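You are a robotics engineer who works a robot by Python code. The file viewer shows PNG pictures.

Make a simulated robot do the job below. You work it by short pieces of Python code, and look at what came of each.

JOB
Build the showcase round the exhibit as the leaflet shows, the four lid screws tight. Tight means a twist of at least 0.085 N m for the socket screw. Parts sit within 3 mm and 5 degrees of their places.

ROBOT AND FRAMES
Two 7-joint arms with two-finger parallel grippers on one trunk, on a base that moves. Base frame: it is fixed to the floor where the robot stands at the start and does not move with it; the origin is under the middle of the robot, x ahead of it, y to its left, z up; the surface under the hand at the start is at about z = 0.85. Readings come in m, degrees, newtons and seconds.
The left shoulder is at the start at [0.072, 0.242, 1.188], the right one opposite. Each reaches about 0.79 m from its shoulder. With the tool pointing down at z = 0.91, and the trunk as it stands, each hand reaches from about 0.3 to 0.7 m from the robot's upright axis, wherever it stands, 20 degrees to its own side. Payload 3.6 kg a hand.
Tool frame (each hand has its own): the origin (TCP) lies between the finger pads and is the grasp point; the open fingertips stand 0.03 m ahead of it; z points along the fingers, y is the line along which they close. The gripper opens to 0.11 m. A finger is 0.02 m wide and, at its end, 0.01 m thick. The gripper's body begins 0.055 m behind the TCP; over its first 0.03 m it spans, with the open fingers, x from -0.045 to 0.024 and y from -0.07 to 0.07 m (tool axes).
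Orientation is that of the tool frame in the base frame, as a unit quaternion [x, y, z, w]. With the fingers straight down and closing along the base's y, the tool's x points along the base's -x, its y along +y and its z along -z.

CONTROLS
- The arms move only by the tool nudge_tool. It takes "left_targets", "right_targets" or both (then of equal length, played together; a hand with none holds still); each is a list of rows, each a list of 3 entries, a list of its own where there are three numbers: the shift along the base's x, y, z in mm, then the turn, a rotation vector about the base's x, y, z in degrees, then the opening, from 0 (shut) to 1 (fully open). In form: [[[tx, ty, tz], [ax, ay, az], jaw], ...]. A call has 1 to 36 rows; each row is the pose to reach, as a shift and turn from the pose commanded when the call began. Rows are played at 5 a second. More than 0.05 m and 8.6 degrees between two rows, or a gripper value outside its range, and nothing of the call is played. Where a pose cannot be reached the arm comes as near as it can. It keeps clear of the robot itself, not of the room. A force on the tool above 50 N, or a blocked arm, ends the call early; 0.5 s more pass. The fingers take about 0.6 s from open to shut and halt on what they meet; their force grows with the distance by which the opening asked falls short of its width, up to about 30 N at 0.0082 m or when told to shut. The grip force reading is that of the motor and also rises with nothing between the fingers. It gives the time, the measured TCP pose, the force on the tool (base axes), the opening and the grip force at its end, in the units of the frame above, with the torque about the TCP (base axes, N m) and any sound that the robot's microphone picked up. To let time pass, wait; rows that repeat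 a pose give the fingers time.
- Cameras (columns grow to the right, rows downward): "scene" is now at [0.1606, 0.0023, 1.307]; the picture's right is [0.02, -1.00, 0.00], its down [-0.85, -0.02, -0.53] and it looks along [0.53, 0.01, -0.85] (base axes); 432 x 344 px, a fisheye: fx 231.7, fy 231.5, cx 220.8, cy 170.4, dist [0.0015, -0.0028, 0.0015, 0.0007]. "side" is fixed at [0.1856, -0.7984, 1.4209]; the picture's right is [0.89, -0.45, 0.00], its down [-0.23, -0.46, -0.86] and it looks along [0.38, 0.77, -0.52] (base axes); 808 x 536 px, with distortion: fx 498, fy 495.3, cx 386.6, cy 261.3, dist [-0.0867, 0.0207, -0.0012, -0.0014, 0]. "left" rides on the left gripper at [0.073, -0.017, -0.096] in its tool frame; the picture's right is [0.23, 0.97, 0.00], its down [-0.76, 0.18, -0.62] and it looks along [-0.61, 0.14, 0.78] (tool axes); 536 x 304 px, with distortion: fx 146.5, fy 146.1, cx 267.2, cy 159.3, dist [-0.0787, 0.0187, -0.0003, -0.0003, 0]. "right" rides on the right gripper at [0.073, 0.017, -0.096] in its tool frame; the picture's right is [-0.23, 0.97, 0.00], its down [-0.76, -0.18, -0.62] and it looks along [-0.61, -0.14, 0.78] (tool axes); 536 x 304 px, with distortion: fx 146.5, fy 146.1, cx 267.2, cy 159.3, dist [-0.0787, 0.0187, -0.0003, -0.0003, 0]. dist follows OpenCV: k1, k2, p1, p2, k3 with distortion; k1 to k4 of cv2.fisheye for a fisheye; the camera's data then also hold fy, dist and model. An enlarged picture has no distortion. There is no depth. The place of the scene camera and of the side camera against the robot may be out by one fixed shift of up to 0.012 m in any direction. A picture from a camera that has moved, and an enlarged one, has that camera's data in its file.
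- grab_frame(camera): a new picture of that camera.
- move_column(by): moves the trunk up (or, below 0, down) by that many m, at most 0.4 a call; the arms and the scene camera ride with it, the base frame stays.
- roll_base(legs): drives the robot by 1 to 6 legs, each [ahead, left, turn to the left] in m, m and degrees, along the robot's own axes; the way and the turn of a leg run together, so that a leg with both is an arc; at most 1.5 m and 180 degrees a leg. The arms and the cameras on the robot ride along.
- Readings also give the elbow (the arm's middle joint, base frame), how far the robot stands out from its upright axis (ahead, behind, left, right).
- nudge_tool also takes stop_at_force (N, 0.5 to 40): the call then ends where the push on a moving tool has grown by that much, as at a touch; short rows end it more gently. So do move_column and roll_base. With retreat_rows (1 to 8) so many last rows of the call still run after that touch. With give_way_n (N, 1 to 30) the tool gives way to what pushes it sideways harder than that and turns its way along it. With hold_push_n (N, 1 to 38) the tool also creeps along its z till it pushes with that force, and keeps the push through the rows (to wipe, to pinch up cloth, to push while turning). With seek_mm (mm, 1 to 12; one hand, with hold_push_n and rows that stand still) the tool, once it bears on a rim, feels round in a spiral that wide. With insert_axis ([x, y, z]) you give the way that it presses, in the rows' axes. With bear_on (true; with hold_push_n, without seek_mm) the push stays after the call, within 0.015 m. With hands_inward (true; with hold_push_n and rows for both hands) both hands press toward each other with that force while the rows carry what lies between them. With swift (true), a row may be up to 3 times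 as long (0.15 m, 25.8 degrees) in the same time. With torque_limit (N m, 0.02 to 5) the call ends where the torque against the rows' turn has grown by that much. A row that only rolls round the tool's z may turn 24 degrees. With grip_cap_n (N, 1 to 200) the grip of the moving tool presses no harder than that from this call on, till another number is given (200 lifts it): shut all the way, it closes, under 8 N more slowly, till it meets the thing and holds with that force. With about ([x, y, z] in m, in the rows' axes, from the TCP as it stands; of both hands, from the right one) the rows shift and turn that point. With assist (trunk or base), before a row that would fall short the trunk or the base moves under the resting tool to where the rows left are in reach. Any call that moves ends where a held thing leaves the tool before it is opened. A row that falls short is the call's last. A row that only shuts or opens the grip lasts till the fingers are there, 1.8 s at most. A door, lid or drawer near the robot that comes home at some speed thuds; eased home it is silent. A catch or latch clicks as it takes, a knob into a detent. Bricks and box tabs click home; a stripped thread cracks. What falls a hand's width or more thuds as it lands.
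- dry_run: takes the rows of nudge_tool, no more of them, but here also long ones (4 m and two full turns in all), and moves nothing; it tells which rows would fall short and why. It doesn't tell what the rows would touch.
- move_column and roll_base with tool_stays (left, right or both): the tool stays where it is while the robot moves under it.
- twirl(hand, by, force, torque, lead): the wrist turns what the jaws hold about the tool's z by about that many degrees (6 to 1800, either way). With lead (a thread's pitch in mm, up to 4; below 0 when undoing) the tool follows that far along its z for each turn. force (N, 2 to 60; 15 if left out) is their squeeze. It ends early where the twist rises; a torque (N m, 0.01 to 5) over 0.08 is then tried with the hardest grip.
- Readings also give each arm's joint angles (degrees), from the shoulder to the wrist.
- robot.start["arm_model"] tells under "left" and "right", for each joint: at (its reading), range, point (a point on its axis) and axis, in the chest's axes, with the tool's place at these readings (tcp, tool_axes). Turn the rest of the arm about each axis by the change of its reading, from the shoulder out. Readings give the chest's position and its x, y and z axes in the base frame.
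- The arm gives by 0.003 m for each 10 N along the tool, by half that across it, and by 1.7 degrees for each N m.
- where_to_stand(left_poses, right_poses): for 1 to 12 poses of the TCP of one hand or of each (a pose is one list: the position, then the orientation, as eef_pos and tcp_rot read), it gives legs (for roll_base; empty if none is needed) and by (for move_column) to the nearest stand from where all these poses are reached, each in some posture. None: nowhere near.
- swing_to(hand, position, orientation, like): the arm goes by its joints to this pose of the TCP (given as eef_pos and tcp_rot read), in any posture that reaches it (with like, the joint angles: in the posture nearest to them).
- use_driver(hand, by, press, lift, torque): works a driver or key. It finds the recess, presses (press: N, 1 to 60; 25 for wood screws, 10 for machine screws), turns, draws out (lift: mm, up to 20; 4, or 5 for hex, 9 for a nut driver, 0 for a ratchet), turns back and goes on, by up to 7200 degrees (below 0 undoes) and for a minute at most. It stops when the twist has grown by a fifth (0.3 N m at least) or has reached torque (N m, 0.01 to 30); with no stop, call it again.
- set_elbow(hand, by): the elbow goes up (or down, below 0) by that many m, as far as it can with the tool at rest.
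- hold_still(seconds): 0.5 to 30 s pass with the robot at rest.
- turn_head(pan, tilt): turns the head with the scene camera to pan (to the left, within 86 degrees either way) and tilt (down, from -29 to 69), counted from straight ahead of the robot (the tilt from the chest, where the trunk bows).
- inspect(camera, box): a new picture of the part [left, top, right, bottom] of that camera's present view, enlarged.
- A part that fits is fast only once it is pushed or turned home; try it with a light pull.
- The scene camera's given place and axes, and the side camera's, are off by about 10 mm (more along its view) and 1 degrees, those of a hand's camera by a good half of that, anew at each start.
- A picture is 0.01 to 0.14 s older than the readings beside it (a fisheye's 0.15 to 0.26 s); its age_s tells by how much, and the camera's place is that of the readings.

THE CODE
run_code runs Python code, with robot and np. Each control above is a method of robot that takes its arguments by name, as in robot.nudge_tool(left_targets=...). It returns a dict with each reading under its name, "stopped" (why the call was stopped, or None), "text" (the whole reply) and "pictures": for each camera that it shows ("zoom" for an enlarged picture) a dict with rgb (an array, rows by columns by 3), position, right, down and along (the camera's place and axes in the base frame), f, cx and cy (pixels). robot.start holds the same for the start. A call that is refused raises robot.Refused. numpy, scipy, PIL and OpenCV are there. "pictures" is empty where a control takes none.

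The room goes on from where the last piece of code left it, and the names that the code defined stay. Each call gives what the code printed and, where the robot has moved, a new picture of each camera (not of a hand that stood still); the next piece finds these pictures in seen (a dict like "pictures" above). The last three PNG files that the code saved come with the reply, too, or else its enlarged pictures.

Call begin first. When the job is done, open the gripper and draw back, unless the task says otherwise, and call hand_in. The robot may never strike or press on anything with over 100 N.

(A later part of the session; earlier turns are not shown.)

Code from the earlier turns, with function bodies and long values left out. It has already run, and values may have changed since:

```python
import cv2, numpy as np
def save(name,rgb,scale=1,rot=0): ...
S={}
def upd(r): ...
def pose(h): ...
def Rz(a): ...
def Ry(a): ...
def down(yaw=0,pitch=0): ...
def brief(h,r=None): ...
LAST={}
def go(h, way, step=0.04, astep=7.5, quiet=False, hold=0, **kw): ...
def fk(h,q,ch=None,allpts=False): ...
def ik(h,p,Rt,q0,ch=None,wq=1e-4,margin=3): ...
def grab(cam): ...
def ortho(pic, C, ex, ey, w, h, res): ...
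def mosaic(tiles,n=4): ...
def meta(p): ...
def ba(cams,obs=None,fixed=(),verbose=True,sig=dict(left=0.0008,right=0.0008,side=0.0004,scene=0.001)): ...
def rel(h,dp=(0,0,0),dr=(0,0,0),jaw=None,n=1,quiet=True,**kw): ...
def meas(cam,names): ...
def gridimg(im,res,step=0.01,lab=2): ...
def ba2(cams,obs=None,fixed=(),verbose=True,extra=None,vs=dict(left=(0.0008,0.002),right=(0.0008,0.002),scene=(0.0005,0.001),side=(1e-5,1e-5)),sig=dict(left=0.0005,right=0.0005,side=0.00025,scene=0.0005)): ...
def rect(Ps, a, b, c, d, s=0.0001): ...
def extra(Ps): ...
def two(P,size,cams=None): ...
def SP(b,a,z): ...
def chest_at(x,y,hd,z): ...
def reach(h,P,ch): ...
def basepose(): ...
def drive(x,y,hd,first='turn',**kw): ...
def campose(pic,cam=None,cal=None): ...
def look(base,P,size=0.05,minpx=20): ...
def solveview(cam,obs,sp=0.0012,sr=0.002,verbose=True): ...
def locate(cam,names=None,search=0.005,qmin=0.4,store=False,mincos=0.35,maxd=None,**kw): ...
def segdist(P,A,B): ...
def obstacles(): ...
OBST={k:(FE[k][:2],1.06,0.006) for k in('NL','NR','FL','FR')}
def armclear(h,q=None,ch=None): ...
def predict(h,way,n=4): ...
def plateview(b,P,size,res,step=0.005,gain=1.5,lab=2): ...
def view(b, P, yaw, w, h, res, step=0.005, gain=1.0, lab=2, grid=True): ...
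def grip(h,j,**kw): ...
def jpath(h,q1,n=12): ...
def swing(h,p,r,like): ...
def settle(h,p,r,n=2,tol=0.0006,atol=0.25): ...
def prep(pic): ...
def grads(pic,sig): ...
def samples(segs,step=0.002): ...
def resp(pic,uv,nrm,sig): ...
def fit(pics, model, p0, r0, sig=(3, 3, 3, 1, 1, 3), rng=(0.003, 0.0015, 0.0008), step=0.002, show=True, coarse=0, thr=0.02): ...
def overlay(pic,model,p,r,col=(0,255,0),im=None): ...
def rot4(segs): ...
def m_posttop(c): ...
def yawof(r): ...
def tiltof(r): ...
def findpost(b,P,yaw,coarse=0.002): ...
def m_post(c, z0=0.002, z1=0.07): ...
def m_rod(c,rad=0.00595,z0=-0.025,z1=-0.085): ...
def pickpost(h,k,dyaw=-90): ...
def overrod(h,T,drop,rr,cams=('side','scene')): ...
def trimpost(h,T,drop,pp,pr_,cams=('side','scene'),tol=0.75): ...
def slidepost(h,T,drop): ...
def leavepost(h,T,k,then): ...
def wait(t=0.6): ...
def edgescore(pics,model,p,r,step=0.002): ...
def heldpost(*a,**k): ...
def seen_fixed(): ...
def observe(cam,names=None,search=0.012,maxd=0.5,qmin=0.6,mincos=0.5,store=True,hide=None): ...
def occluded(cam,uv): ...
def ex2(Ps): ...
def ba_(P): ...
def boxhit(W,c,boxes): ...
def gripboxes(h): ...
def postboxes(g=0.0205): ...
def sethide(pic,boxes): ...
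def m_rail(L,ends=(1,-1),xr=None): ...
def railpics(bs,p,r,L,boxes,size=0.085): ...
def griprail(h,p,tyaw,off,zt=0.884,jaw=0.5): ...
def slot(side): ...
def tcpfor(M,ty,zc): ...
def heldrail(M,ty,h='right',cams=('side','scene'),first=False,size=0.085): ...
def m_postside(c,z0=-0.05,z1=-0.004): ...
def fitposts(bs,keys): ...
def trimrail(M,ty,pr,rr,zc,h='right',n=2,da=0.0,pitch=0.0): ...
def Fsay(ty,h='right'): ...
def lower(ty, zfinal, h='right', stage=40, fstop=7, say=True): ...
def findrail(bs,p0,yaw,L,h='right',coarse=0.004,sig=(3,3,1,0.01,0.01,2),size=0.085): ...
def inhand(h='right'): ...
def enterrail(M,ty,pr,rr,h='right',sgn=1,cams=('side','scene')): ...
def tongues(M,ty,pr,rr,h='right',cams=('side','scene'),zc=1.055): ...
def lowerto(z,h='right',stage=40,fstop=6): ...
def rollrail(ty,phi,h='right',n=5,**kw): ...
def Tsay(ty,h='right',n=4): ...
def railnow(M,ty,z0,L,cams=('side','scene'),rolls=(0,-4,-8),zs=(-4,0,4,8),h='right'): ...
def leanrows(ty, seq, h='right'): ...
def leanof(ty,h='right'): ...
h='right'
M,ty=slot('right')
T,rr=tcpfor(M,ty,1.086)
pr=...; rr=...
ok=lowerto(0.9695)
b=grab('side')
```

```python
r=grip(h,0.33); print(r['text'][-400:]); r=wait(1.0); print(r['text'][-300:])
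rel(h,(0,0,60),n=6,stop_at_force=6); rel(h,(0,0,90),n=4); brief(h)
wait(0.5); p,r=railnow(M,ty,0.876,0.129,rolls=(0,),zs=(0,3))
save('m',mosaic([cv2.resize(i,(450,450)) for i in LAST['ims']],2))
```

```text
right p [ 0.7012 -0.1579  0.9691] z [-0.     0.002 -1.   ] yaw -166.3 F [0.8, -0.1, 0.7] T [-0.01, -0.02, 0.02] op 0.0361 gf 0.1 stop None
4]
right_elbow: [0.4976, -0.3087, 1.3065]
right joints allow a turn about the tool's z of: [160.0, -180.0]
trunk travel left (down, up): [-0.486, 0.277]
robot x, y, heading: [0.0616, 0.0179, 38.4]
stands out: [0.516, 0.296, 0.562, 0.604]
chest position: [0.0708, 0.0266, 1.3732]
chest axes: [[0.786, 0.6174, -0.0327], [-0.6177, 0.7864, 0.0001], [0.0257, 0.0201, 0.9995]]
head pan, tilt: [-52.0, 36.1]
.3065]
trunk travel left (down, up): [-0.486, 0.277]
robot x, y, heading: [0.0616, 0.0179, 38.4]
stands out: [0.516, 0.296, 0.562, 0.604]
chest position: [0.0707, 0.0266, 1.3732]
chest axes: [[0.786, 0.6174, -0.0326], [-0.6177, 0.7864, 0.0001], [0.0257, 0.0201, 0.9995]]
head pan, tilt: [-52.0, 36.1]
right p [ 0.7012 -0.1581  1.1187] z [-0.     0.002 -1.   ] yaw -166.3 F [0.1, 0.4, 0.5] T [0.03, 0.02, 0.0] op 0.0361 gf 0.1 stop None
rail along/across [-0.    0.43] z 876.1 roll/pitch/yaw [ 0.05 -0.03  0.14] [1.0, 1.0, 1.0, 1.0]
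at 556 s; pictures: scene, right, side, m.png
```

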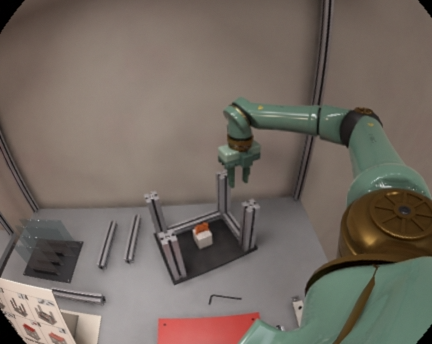

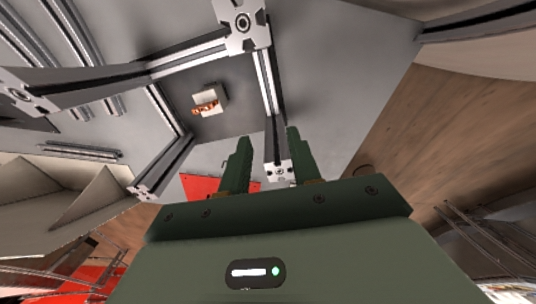

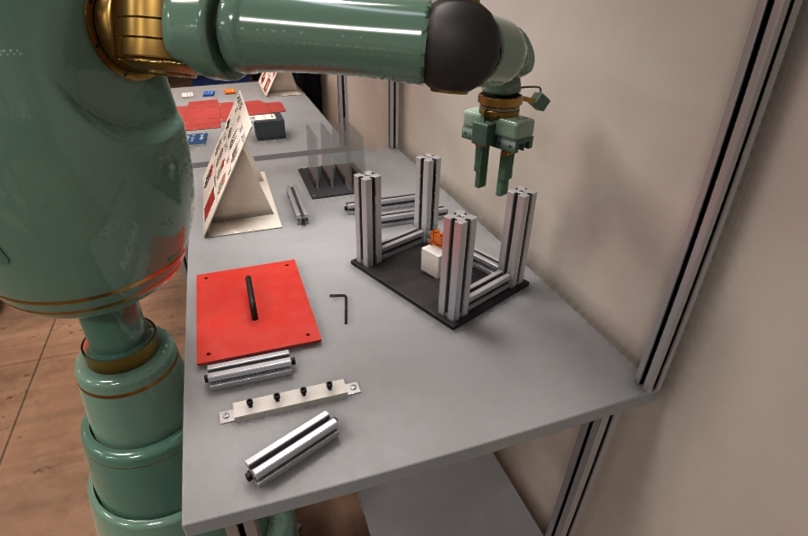

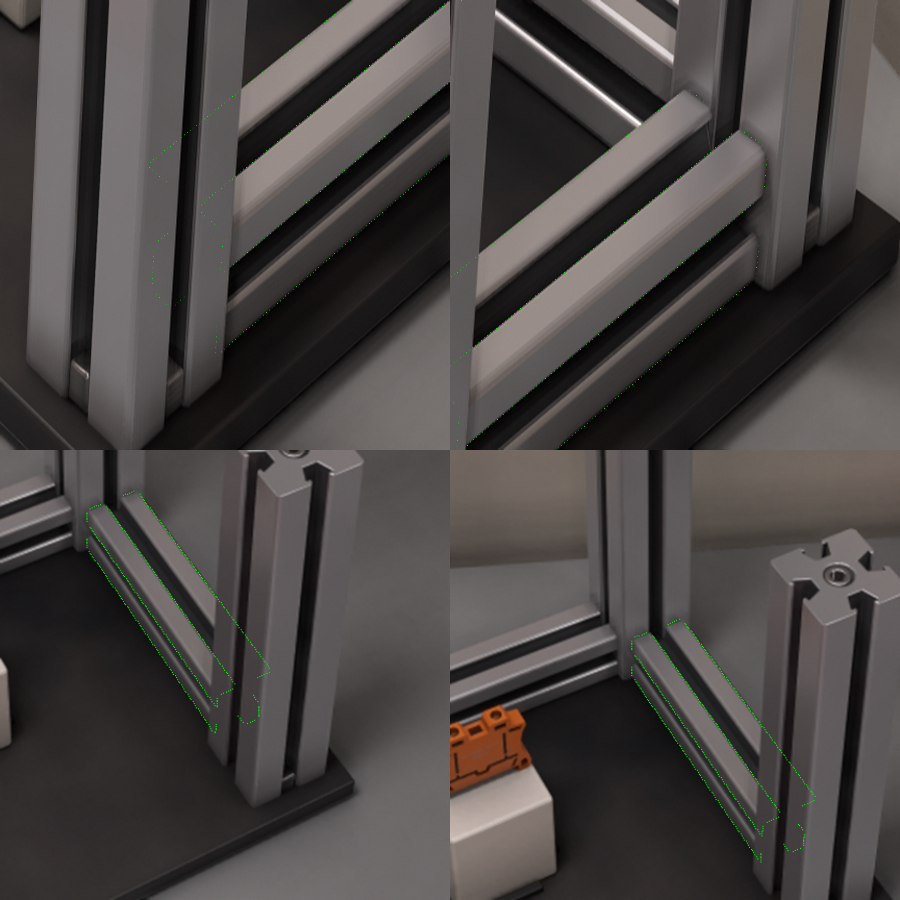

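```python
go(h,[((0.62,-0.10,1.17),down(-100),0.5)],step=0.035,quiet=True)
drive(0.076,0.14,48)
upd(robot.turn_head(pan=-45,tilt=42))
brief(h); brief('left'); print(S['right_joint angles'],S['chest position'])
M,ty=slot('near'); print(M,ty)
predict(h,[((0.68,0.20,1.17),down(-40)),((0.727,0.226,1.05),down(-8)),((0.727,0.226,0.884),down(-8)),((0.727,0.226,1.14),down(-8)),(np.r_[M[:2],1.14],down(ty)),(np.r_[M[:2],0.896],down(ty))])
```

```text
base [0.0797, 0.1401, 47.9] None
right p [0.6481 0.1162 1.1722] z [ 0.004  0.001 -1.   ] yaw -90.6 F [0.1, 0.7, -0.6] T [0.01, 0.0, 0.02] op 0.0555 gf 0.1 stop None
left p [0.1159 0.7148 1.3206] z [ 0.004 -0.    -1.   ] yaw -12.4 F [1.3, -0.2, 0.4] T [0.01, 0.0, 0.02] op 0.1101 gf 0.0 stop None
[81.8, 83.2, -81.1, 111.6, -126.4, 108.4, -48.2] [0.0854, 0.1497, 1.3729]
[ 0.60160556 -0.05330263  1.0609929 ] -76.30434076493148
[0.68 0.2  1.17] [  88.   67.  -87.   95. -127.  109.  -99.] err 0.0000 ('wrist', 'FL', 0.164)
[0.727 0.226 1.05 ] [  76.   55.  -90.   72. -121.   89. -133.] err 0.0000 ('wrist', 'FL', 0.081)
[0.727 0.226 0.884] [  58.   37.  -85.   39. -114.   69. -141.] err 0.0000 ('fore', 'FL', 0.027)
[0.727 0.226 1.14 ] [  85.   58.  -87.   78. -126.  104. -138.] err 0.0000 ('wrist', 'FL', 0.045)
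[ 0.602 -0.053  1.14 ] [  84.  115.  -94.  125. -122.   95.  -75.] err 0.0000 ('wrist', 'FL', 0.126)
[ 0.602 -0.053  0.896] [  66.   86. -125.   99. -118.   37.  -41.] err 0.0000 ('fore', 'NR', 0.047)
at 562 s; pictures: scene, right, left, side
```

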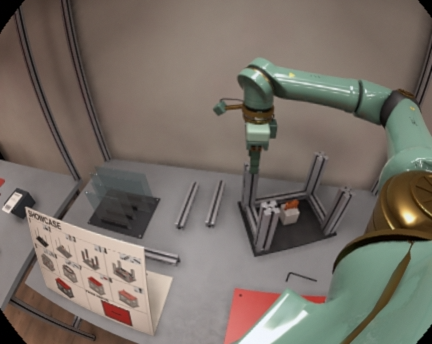

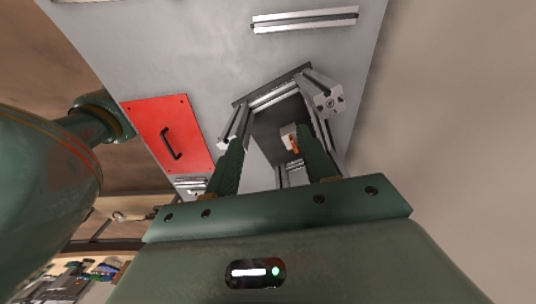

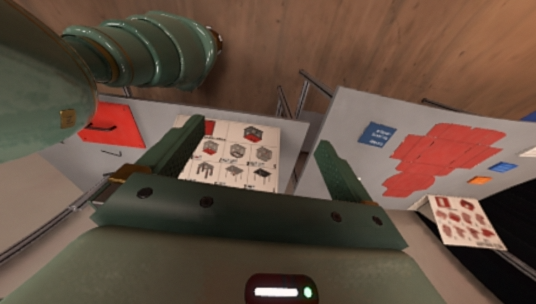

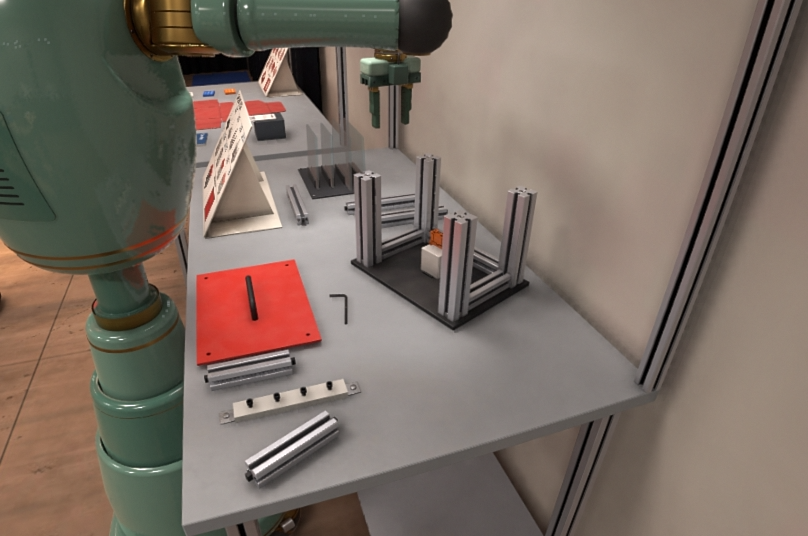

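```python
drive(0.086,0.205,48)
predict(h,[((0.70,0.22,1.15),down(-40)),((0.767,0.222,1.05),down(-8)),((0.767,0.220,0.884),down(-8))])
go(h,[((0.70,0.22,1.15),down(-40)),((0.767,0.222,1.12),down(-8)),((0.767,0.222,1.02),down(-8))],step=0.03)
print(S['right_joint angles'],armclear(h)); wait(0.5)
bs=[grab('side'),locate('scene',qmin=0.45,sr=0.004,sp=0.002,mincos=0.3),grab('right')]
p,y=findrail(bs,(0.747,0.223,0.864),-8,0.209)
save('m',mosaic([cv2.resize(i,(400,400)) for i in LAST['ims']],3))
```

```text
base [0.0855, 0.2047, 47.7] None
[0.7  0.22 1.15] [  84.   73.  -86.   96. -126.  105. -102.] err 0.0000 ('wrist', 'FL', 0.158)
[0.767 0.222 1.05 ] [  75.   63.  -91.   70. -117.   87. -142.] err 0.0000 ('wrist', 'FL', 0.081)
[0.767 0.22  0.884] [  56.   43.  -86.   37. -107.   67. -151.] err 0.0000 ('fore', 'FL', 0.018)
right p [0.7667 0.2209 1.0218] z [-0.006  0.    -1.   ] yaw -8.1 F [-0.1, 0.0, -0.6] T [0.01, 0.02, 0.0] op 0.0555 gf 0.0 stop None
[69.9, 60.7, -86.9, 67.3, -118.0, 84.6, -141.7] [('upper', 'NL', 0.164), ('fore', 'FL', 0.106), ('wrist', 'FL', 0.063)]
scene view shift [1.54 0.67 1.14] turn [ 0.03  0.11 -0.06] ['lid1 0.13', 'tNL 0.51', 'tFL 0.26', 'tFR 0.02']
rail [749.7 222.7 864.4] -8.57 [0.89, 0.89, 0.86, 0.78, 0.84, 0.73]
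at 569 s; pictures: scene, right, left, side, m.png
```

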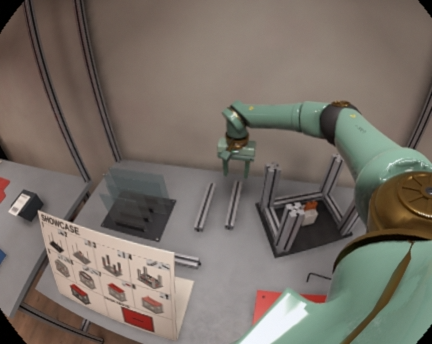

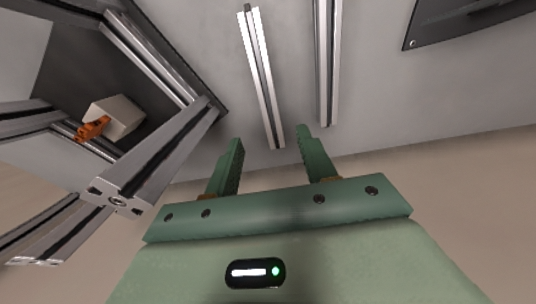

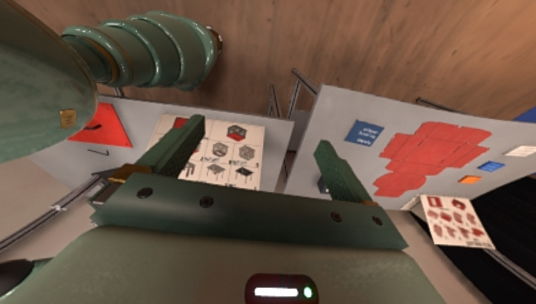

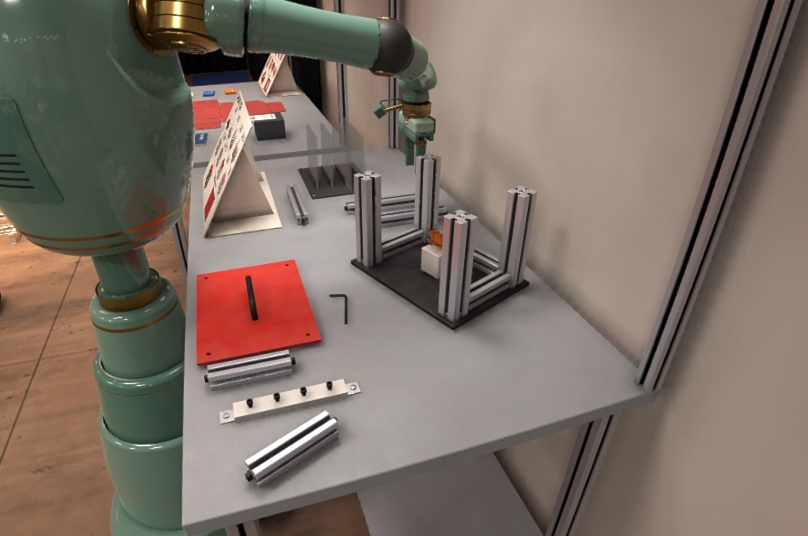

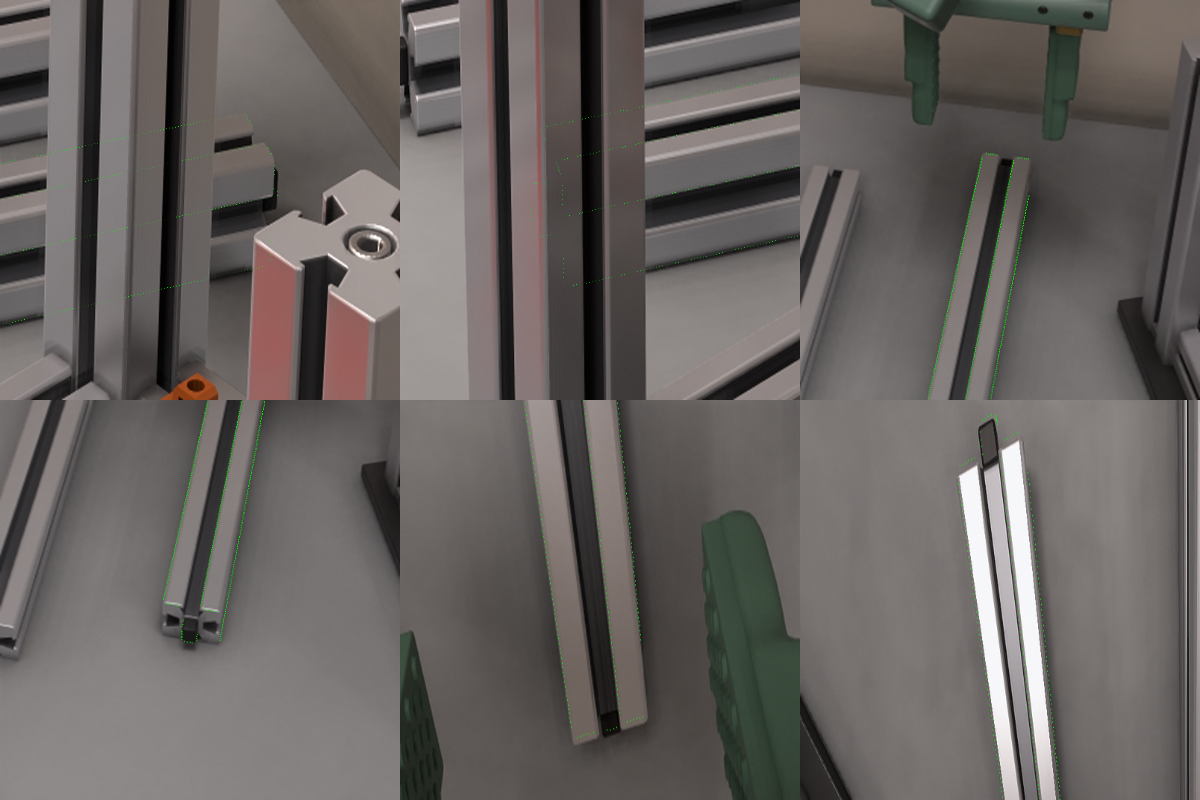

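```python
rr=down(y); P=np.array([p[0],p[1],0.884])-rr.apply([0.02,0,0])
q,e=ik(h,P,rr,np.array(S['right_joint angles'],float)); pp,Rt,pts,axs=fk(h,q,None,True); print(np.round(q),np.round(pts,3),armclear(h,q),OBST)
r=upd(robot.set_elbow(hand=h,by=0.05)); print(S['right_joint angles'],S['right_elbow'])
q,e=ik(h,P,rr,np.array(S['right_joint angles'],float)); pp,Rt,pts,axs=fk(h,q,None,True); print(np.round(q),np.round(pts,3),armclear(h,q))
```

```text
[  55.   42.  -82.   35. -110.   68. -151.] [[0.234 0.112 1.372]
 [0.284 0.067 1.372]
 [0.368 0.065 1.331]
 [0.561 0.09  1.227]
 [0.64  0.116 1.178]
 [0.769 0.22  1.074]
 [0.769 0.22  1.019]] [('upper', 'NL', 0.079), ('fore', 'FL', 0.018), ('wrist', 'FL', 0.043)] {'NL': (array([0.57201921, 0.06810543]), 1.061, 0.028), 'NR': (array([ 0.63119191, -0.17471069]), 1.061, 0.028), 'FL': (array([0.73660863, 0.10819405]), 1.061, 0.028), 'FR': (array([ 0.79573421, -0.13399763]), 1.061, 0.028), 'leaf0': (array([0.408, 0.343]), 1.115, 0.01), 'leaf1': (array([0.41363636, 0.38090909]), 1.115, 0.01), 'leaf2': (array([0.41927273, 0.41881818]), 1.115, 0.01), 'leaf3': (array([0.42490909, 0.45672727]), 1.115, 0.01), 'leaf4': (array([0.43054545, 0.49463636]), 1.115, 0.01), 'leaf5': (array([0.43618182, 0.53254545]), 1.115, 0.01), 'leaf6': (array([0.44181818, 0.57045455]), 1.115, 0.01), 'leaf7': (array([0.44745455, 0.60836364]), 1.115, 0.01), 'leaf8': (array([0.45309091, 0.64627273]), 1.115, 0.01), 'leaf9': (array([0.45872727, 0.68418182]), 1.115, 0.01), 'leaf10': (array([0.46436364, 0.72209091]), 1.115, 0.01), 'leaf11': (array([0.47, 0.76]), 1.115, 0.01)}
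[93.2, 57.6, -126.0, 68.0, -93.3, 68.7, -137.3] [0.5952, 0.0386, 1.3557]
[  66.   42. -115.   36.  -80.   58. -150.] [[0.234 0.113 1.37 ]
 [0.284 0.067 1.37 ]
 [0.372 0.071 1.339]
 [0.571 0.103 1.25 ]
 [0.65  0.129 1.2  ]
 [0.769 0.22  1.074]
 [0.769 0.22  1.019]] [('upper', 'NL', 0.104), ('fore', 'FL', 0.023), ('wrist', 'FL', 0.043)]
at 570 s; pictures: scene, side
```

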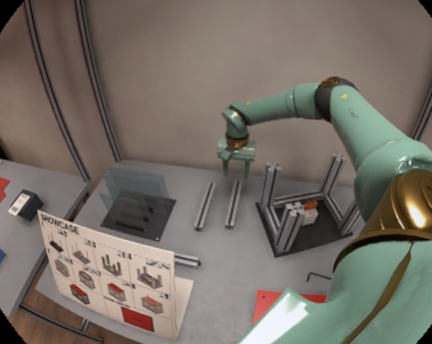

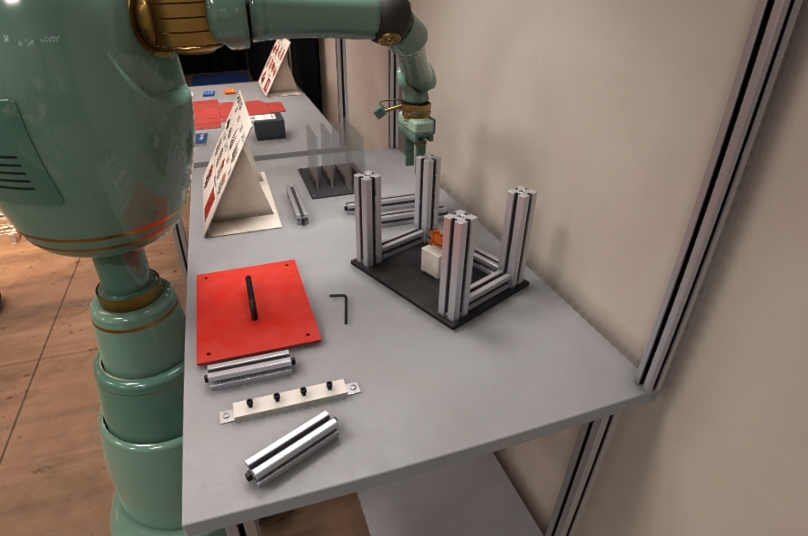

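```python
P,rr=griprail(h,p,y,0.02,zt=0.884)
HOLD=dict(L=0.209,off=np.array([0.02,0,0.020]))
go(h,[(P+[0,0,0.14],rr)],step=0.03,quiet=True); print(S['right_joint angles'])
upd(robot.set_elbow(hand=h,by=-0.04)); print(S['right_joint angles'])
go(h,[(P+[-0.02,0,0.26],rr)],step=0.03)
print(S['right_joint angles'],S['right_elbow'])
```

```text
right p [0.7707 0.2191 0.8843] z [-0.    -0.002 -1.   ] yaw -8.6 F [-0.1, 0.2, -0.6] T [0.03, -0.03, -0.01] op 0.0555 gf 0.0 stop None
[65.4, 40.7, -115.7, 33.9, -78.5, 58.5, -151.3] [('upper', 'NL', 0.102), ('fore', 'FL', 0.023), ('wrist', 'FL', 0.043)]
right p [0.7714 0.2186 0.8828] z [-0.    -0.004 -1.   ] yaw -8.5 F [-0.5, -0.9, 1.7] T [-0.01, -0.12, -0.01] op 0.0296 gf 30.0 stop None
right p [0.769  0.2191 0.914 ] z [ 0.     0.006 -1.   ] yaw -9.2 F [0.0, 0.1, -2.8] T [0.01, -0.07, 0.04] op 0.0296 gf 30.1 stop None
[91.7, 57.6, -123.8, 66.9, -94.6, 69.5, -137.7]
[76.5, 60.7, -97.1, 67.3, -112.2, 80.7, -140.0]
right p [0.7496 0.2188 1.1443] z [ 0.002 -0.002 -1.   ] yaw -8.4 F [-0.6, 0.3, -1.3] T [-0.01, -0.03, -0.03] op 0.0296 gf 30.4 stop None
[92.6, 68.6, -97.8, 82.2, -119.7, 100.0, -141.2] [0.5837, -0.0207, 1.3688]
at 579 s; pictures: scene, right, side
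```

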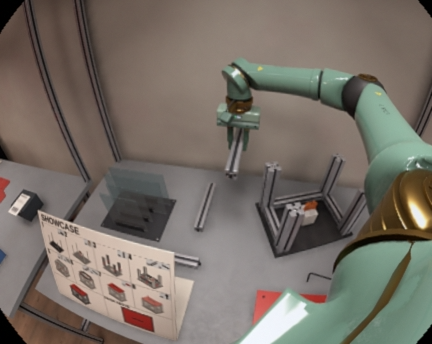

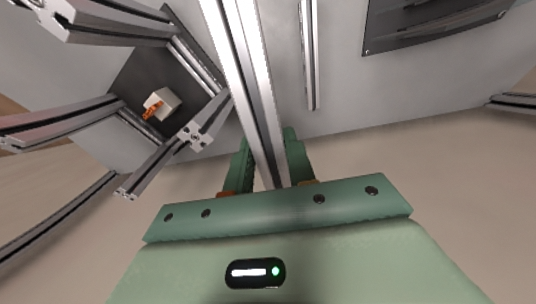

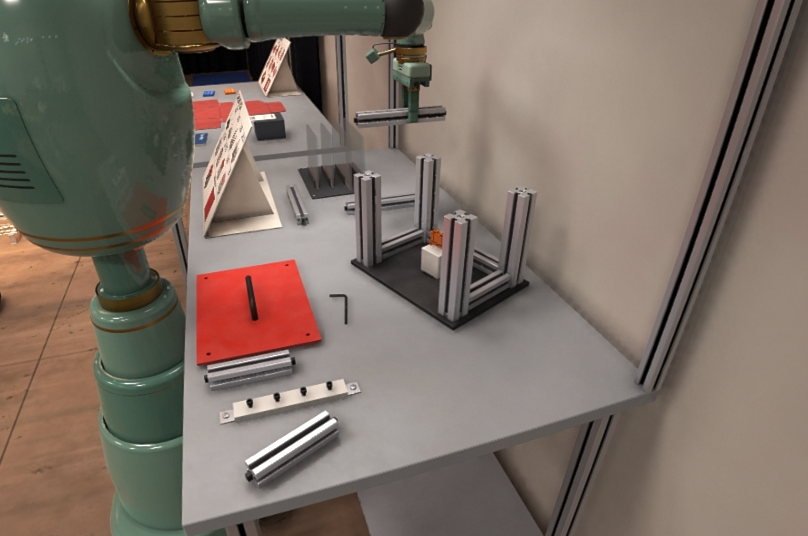

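```python
def chat(x,y,hd,z):
    Rc=(Rz(hd)*Ry(1.9)).as_matrix(); return np.array([x,y,z])+Rz(hd).apply([0.0115,0.001,0]),Rc
def trystand(st,way,q0=(85,80,-90,100,-120,100,-60),h='right'):
    ch=chat(*st); q=np.array(q0,float); out=[]
    for p,r in way:
        for i in range(3):
            q,e=ik(h,np.array(p),r,q,ch)
        c=min(armclear(h,q,ch),key=lambda x:x[2]); out.append('%s e%.3f %s'%(np.round(q).astype(int).tolist(),e,c))
    print(st); [print('   ',o) for o in out]
T,rr=tcpfor(M,ty,0.876)
for st in[(0.063,0.04,50,1.37),(0.063,0.04,35,1.37),(0.07,0.10,35,1.37),(0.07,0.10,25,1.37),(0.075,0.14,25,1.37)]:
    trystand(st,[(T+[0,0,0.21],rr),(T+[0,0,0.1],rr),(T,rr)])
```

```text
(0.063, 0.04, 50, 1.37)
    [82, 103, -96, 121, -123, 89, -61] e0.000 ('wrist', 'NR', 0.114)
    [73, 93, -108, 112, -122, 65, -48] e0.000 ('wrist', 'NR', 0.041)
    [60, 80, -111, 97, -120, 45, -38] e0.000 ('fore', 'NR', 0.025)
(0.063, 0.04, 35, 1.37)
    [82, 77, -93, 110, -125, 95, -63] e0.000 ('wrist', 'NR', 0.114)
    [70, 70, -97, 101, -125, 76, -56] e0.000 ('wrist', 'NR', 0.041)
    [58, 61, -97, 86, -124, 62, -53] e0.000 ('fore', 'NR', 0.021)
(0.07, 0.1, 35, 1.37)
    [82, 87, -93, 113, -124, 93, -69] e0.000 ('wrist', 'NR', 0.114)
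    [68, 79, -98, 104, -123, 72, -60] e0.000 ('wrist', 'NR', 0.041)
    [58, 69, -101, 89, -120, 55, -56] e0.000 ('fore', 'NR', 0.025)
(0.07, 0.1, 25, 1.37)
    [84, 70, -93, 104, -125, 96, -72] e0.000 ('wrist', 'NR', 0.114)
    [70, 64, -95, 95, -125, 79, -66] e0.000 ('wrist', 'NR', 0.041)
    [58, 55, -95, 80, -124, 65, -65] e0.000 ('fore', 'NR', 0.024)
(0.075, 0.14, 25, 1.37)
    [83, 76, -93, 106, -124, 95, -77] e0.000 ('wrist', 'NR', 0.114)
    [71, 70, -97, 97, -123, 76, -69] e0.000 ('wrist', 'NR', 0.041)
    [59, 60, -97, 82, -120, 61, -67] e0.000 ('fore', 'NR', 0.026)
at 579 s; pictures: none, as the robot has not moved
```

```python
go(h,[((0.68,0.17,1.15),down(-45)),((0.63,0.10,1.15),down(-66))],step=0.03,quiet=True)
drive(0.07,0.09,42)
upd(robot.move_column(by=0.04))
upd(robot.turn_head(pan=-45,tilt=42))
T,rr=tcpfor(M,ty,1.086)
go(h,[(T+[0,0,0.05],rr),(T,rr)],step=0.025)
print(S['right_joint angles'],S['right_elbow'],S['chest position'])
pr,rr=heldrail(M,ty)
save('m',mosaic([cv2.resize(i,(450,450)) for i in LAST['ims']],2))
```

```text
base [0.0658, 0.0922, 41.8] None
right p [ 0.6065 -0.0712  1.1058] z [-0.004  0.001 -1.   ] yaw -76.1 F [-0.4, 0.2, -2.0] T [-0.06, -0.01, -0.01] op 0.0293 gf 30.2 stop None
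[33.5, 94.9, -58.0, 114.4, -118.7, 76.9, -61.2] [0.4699, -0.2942, 1.4189] [0.0735, 0.0966, 1.4106]
along -0.69 across 0.83 z 1084.9 | roll -0.48 pitch -0.23 yaw 0.11 | vs read [ 0.7  0.5 -1. ] [0.81, 0.82, 0.87, 0.97]
at 588 s; pictures: scene, right, left, side, m.png
```

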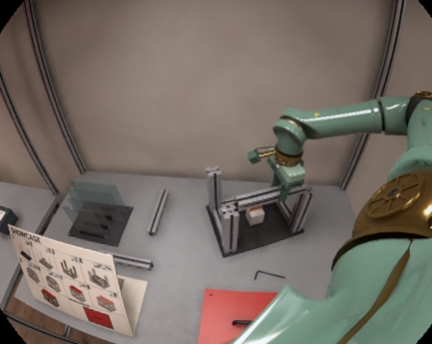

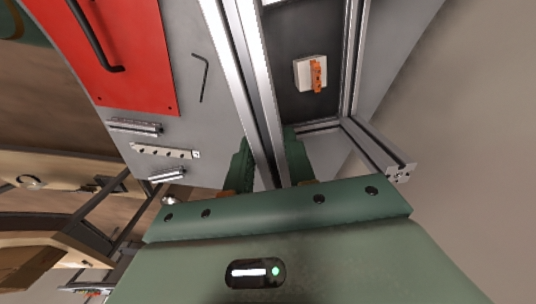

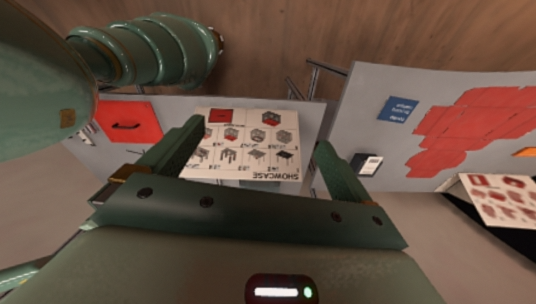

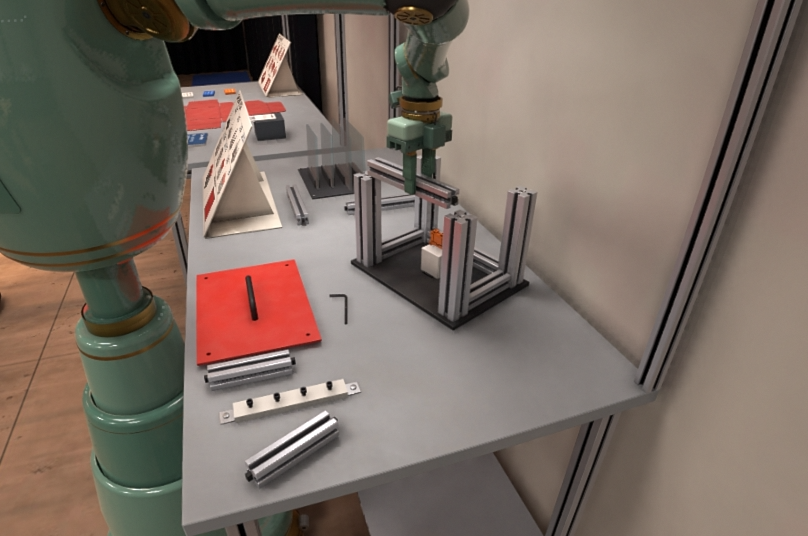

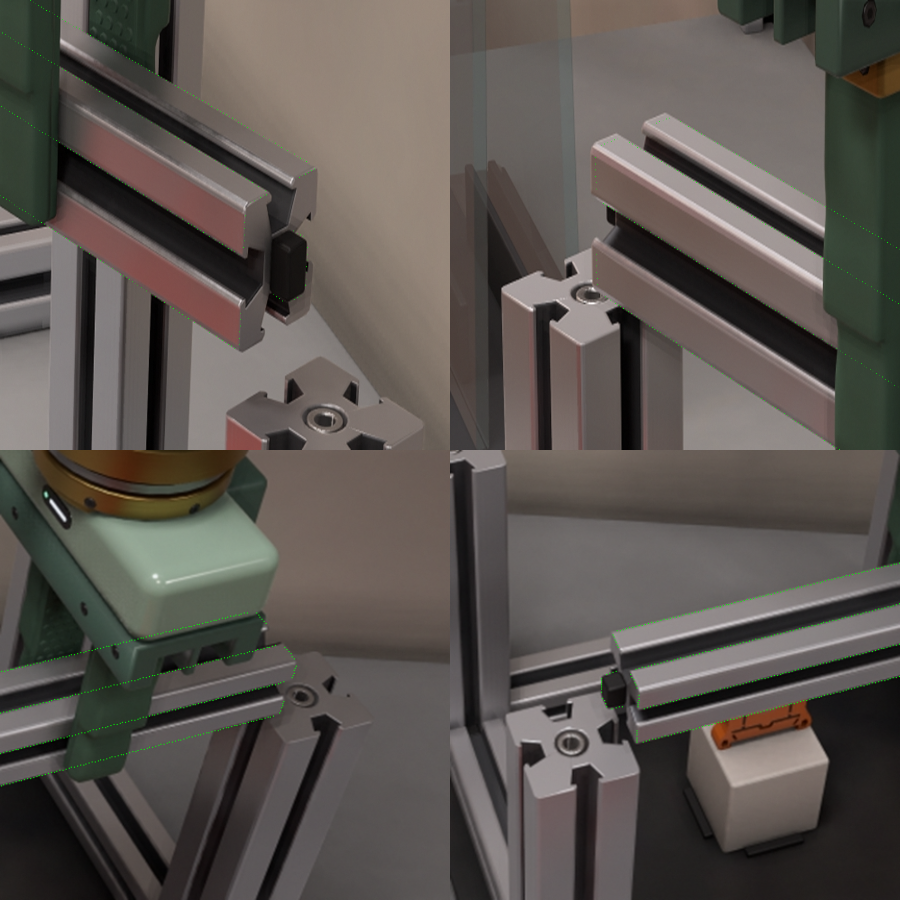

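```python
rel(h,(0,0,15),n=2)
upd(robot.set_elbow(hand=h,by=-0.045)); print(S['right_joint angles'],S['right_elbow'])
T,rr=tcpfor(M,ty,1.086); go(h,[(T,rr)],step=0.01); print(S['right_joint angles'],S['right_elbow'])
T2,_=tcpfor(M,ty,0.876); predict(h,[(T2+[0,0,0.1],rr),(T2,rr)])
```

```text
[101.5, 96.2, -118.2, 115.7, -125.0, 88.6, -67.0] [0.454, -0.3079, 1.394]
right p [ 0.6067 -0.074   1.1051] z [ 0.007 -0.008 -1.   ] yaw -76.6 F [0.5, 0.1, -2.7] T [-0.03, 0.01, -0.02] op 0.0293 gf 29.8 stop None
[99.7, 94.9, -120.1, 114.9, -124.8, 83.9, -63.6] [0.4584, -0.3033, 1.3969]
[ 0.606 -0.073  0.996] [  81.   82. -123.  102. -118.   56.  -51.] err 0.0000 ('wrist', 'NR', 0.041)
[ 0.606 -0.073  0.896] [  66.   67. -125.   85. -109.   36.  -45.] err 0.0000 ('fore', 'NR', 0.029)
at 592 s; pictures: scene, side
```

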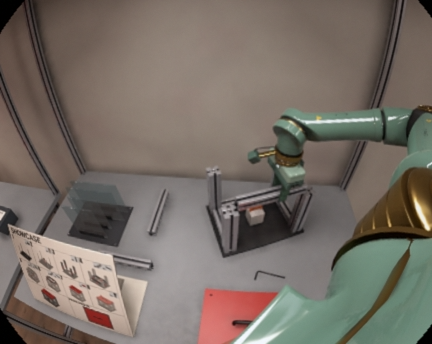

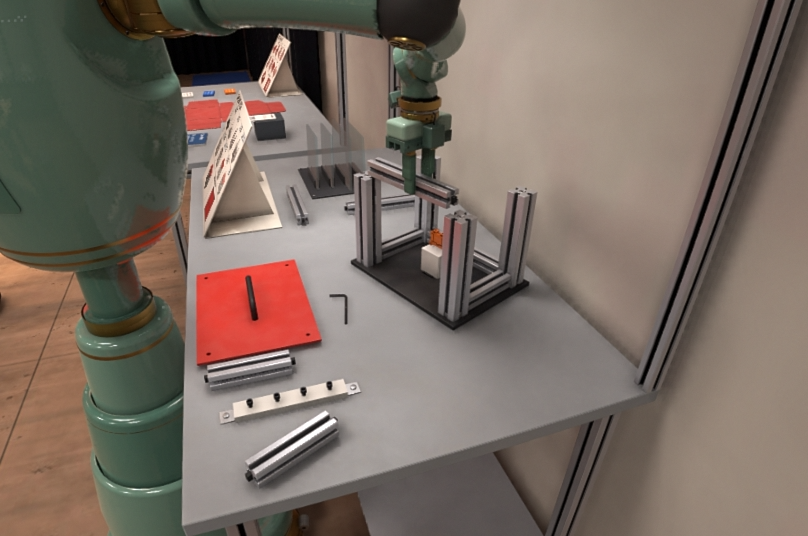

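```python
pr,rr=heldrail(M,ty)
ok,pr,rr=enterrail(M,ty,pr,rr)
print(ok,S['right_joint angles'])
if ok:
    ok,pr,rr=tongues(M,ty,pr,rr); print(ok,S['right_joint angles'])
save('m',mosaic([cv2.resize(i,(450,450)) for i in LAST['ims']],2))
```

```text
along -0.72 across 1.14 z 1085.1 | roll 0.09 pitch -0.49 yaw -0.42 | vs read [-2.3  0.7  0.2] [0.79, 0.82, 0.88, 0.98]
along -1.95 across -0.10 z 1083.3 | roll -0.15 pitch 2.12 yaw 0.09 | vs read [-1.   0.4 -0.6] [0.8, 0.82, 0.88, 0.97]
along -1.84 across 0.38 z 1074.9 | roll -0.24 pitch 2.40 yaw 0.41 | vs read [-1.5  1.   1.1] [0.88, 0.88, 0.87, 0.89]
F along/across/up [-0.06 -0.1  -1.79] T [-0.   -0.06  0.02]
F along/across/up [-0.1  -0.09 -2.05] T [ 0.01 -0.03  0.01]
along 0.14 across -0.10 z 1069.5 | roll 0.24 pitch -0.27 yaw 0.09 | vs read [-1.1 -0.  -0.5] [0.84, 0.83, 0.91, 0.96]
highest lower corner -6.0 None
True [97.8, 94.0, -121.5, 113.8, -124.1, 79.7, -62.2]
along 0.13 across 0.52 z 1069.5 | roll -0.28 pitch -0.26 yaw -0.02 | vs read [-1.1  1.3 -1. ] [0.84, 0.83, 0.91, 0.92]
along -0.11 across -0.54 z 1069.0 | roll -0.15 pitch 0.32 yaw 0.06 | vs read [0.1 1.4 0.4] [0.87, 0.82, 0.85, 0.96]
along 0.49 across -0.70 z 1069.1 | roll -0.05 pitch 0.25 yaw 0.44 | vs read [-0.6  0.2  1.1] [0.86, 0.96, 0.9, 0.92]
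F along/across/up [ 0.04 -0.11 -1.87] T [-0.01 -0.05 -0.05]
along 0.16 across -0.03 z 1054.9 | roll 0.27 pitch 0.11 yaw 0.12 | vs read [-2.3  0.9  0.2] [0.92, 0.85, 0.91, 0.98]
None
True [96.1, 92.7, -122.9, 112.5, -123.2, 75.5, -60.4]
at 608 s; pictures: scene, right, side, m.png
```

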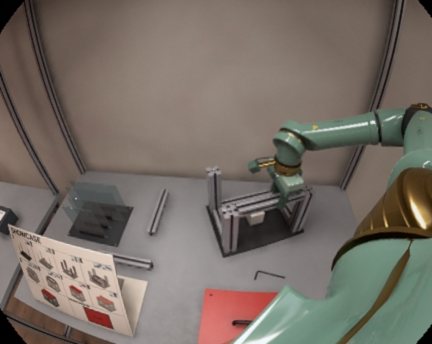

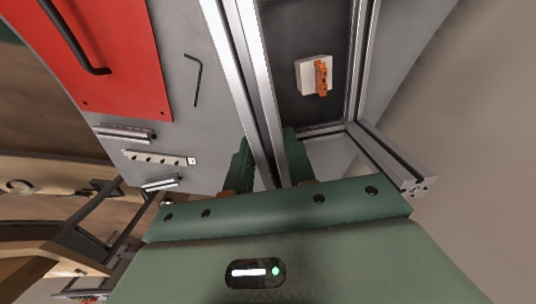

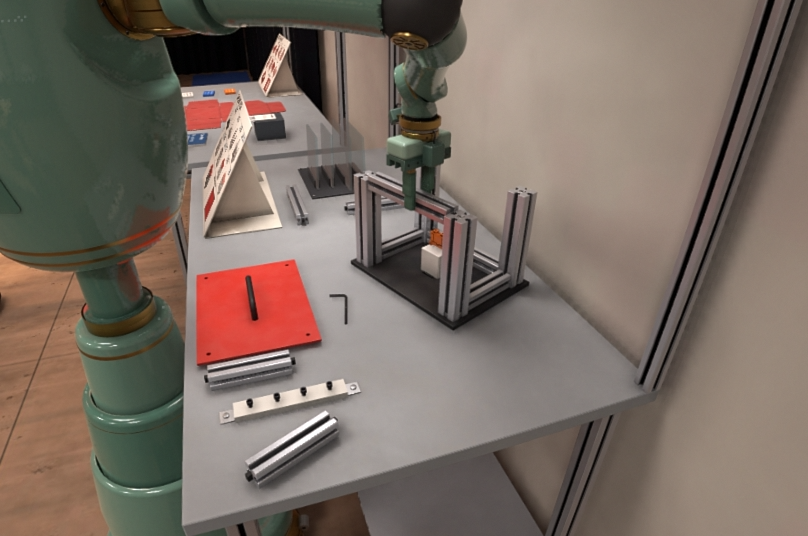

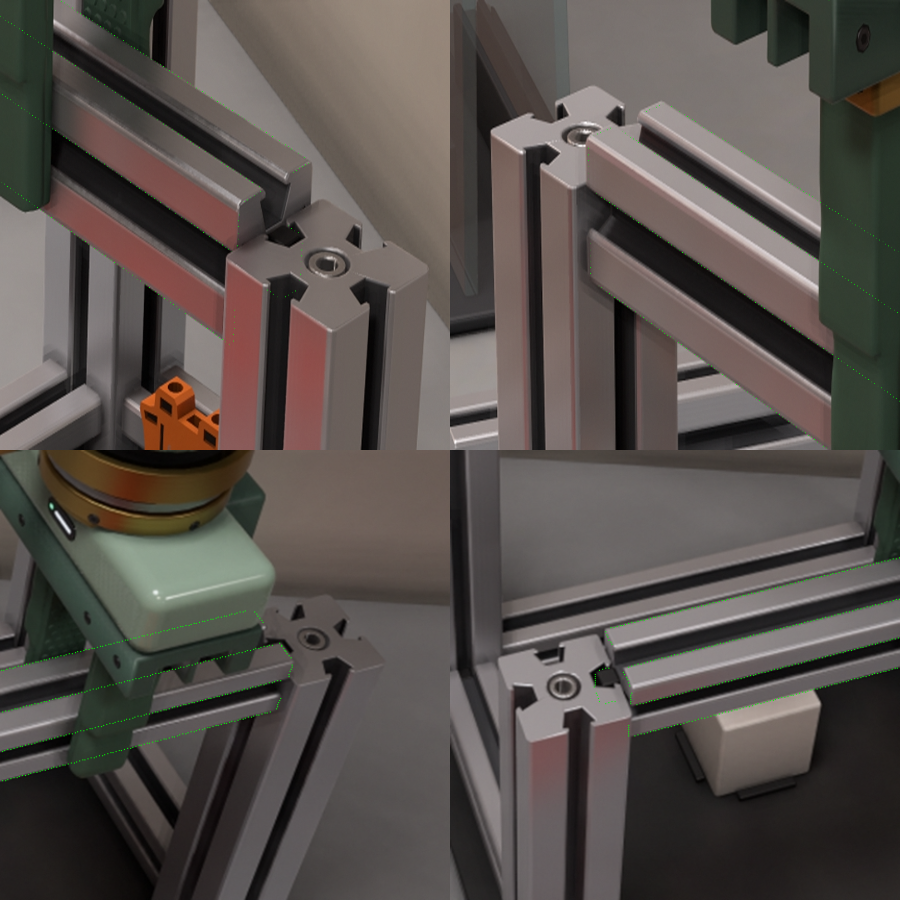

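```python
ok=lower(ty,0.896); print(ok)
b=grab('side'); save('z',look(b,pose(h)[0]+[0,0,0.05],0.3)['rgb'])
```

```text
z 1.0361 F before [-0.4  0.1 -1.9] [91.0, 88.0, -126.1, 108.3, -121.0, 65.0, -55.0] ('wrist', 'NR', 0.061) 
z 0.9952 F before [ 0.  -0.2 -2.1] [82.2, 82.9, -124.8, 103.2, -118.9, 55.8, -50.5] ('wrist', 'NR', 0.038) 
z 0.9556 F before [-0.3 -0.3 -1.6] [75.8, 77.3, -125.5, 97.0, -116.1, 47.0, -46.7] ('wrist', 'NR', 0.029) 
z 0.9153 F before [-0.5 -0.2 -1.6] [68.8, 71.5, -125.0, 90.0, -113.1, 39.3, -43.8] ('wrist', 'NR', 0.028) 
z 0.9035 F before [ 1.4  1.2 -1.4] [66.8, 69.6, -124.7, 87.5, -111.6, 37.4, -43.9] ('fore', 'NR', 0.028) 
right p [ 0.606  -0.0741  0.8964] z [ 0.008  0.004 -1.   ] yaw -76.2 F [-0.6, -0.9, -0.6] T [-0.12, -0.02, 0.01] op 0.0296 gf 29.7 stop stopped in row 10 (right hand): the force on the tool changed by as much as was asked; the commanded pose now lies on the row's line, as far along as the tool got
landed at 0.5 [-0.05, 0.53, -1.67]
True
at 626 s; pictures: scene, right, side, z.png
```

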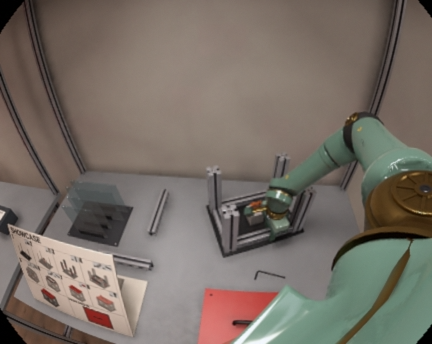

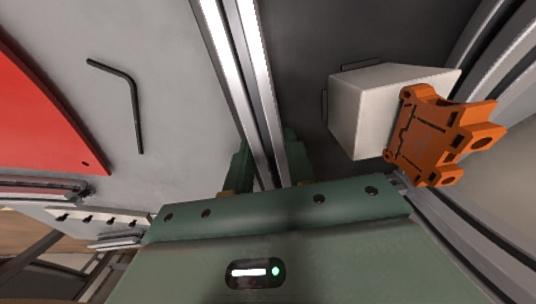

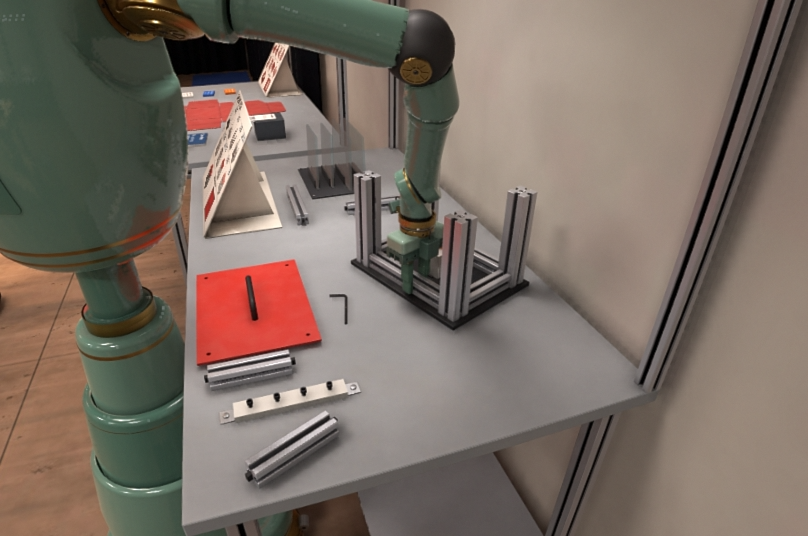

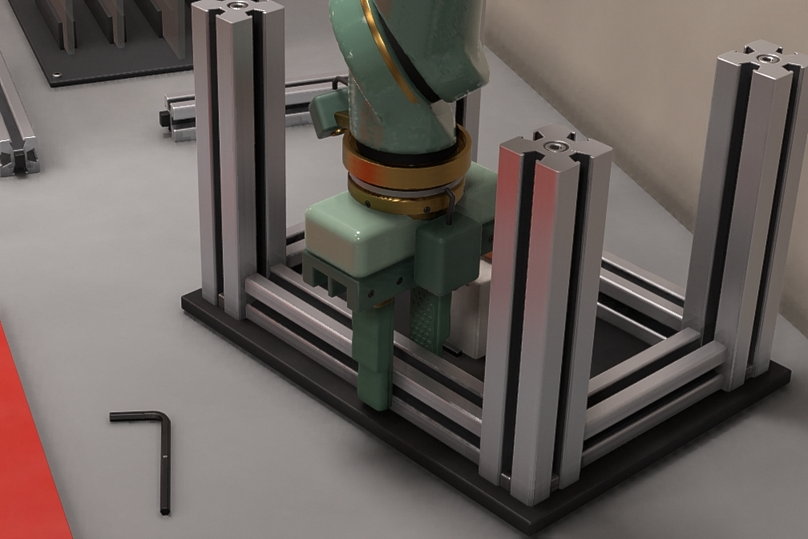

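```python
grip(h,0.38); wait(0.5)
rel(h,(0,0,60),n=6,stop_at_force=6); print(S['stopped']); rel(h,(0,0,150),n=7); rel(h,(0,0,40),n=2); brief(h); print(S['right_joint angles'])
wait(0.5)
for sd,L in(('near',0.209),('far',0.209),('left',0.129),('right',0.129)):
    M,ty=slot(sd); print(sd,end=' '); p,r=railnow(M,ty,0.876,L,rolls=(0,),zs=(0,3))
b=grab('side'); save('z',look(b,SP(0,0,0.93),0.4)['rgb'])
```

```text
right p [ 0.6058 -0.0743  0.8961] z [ 0.008  0.004 -1.   ] yaw -76.4 F [-0.1, 0.3, -1.2] T [0.0, -0.01, 0.03] op 0.0414 gf 0.0 stop None
None
right p [ 0.6057 -0.0748  1.1453] z [ 0.008  0.004 -1.   ] yaw -76.4 F [-0.5, 0.1, 0.3] T [-0.01, 0.03, 0.0] op 0.0414 gf 0.1 stop None
[89.2, 97.9, -101.6, 118.0, -124.1, 92.5, -68.6]
near rail along/across [-0.3  -0.64] z 875.8 roll/pitch/yaw [ 0.65 -0.1   0.07] [1.0, 1.0, 0.98, 1.0]
far rail along/across [-0.66 -0.28] z 876.1 roll/pitch/yaw [-0.56 -0.09 -0.36] [0.84, 0.52, 0.91, 0.96]
left rail along/across [ 0.   -0.56] z 876.2 roll/pitch/yaw [-1.13  0.03  0.1 ] [0.86, 0.8, 1.0, 1.0]
right rail along/across [-0.    0.34] z 876.0 roll/pitch/yaw [-0.11 -0.05  0.02] [1.0, 1.0, 0.99, 0.99]
at 634 s; pictures: scene, right, side, z.png
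```

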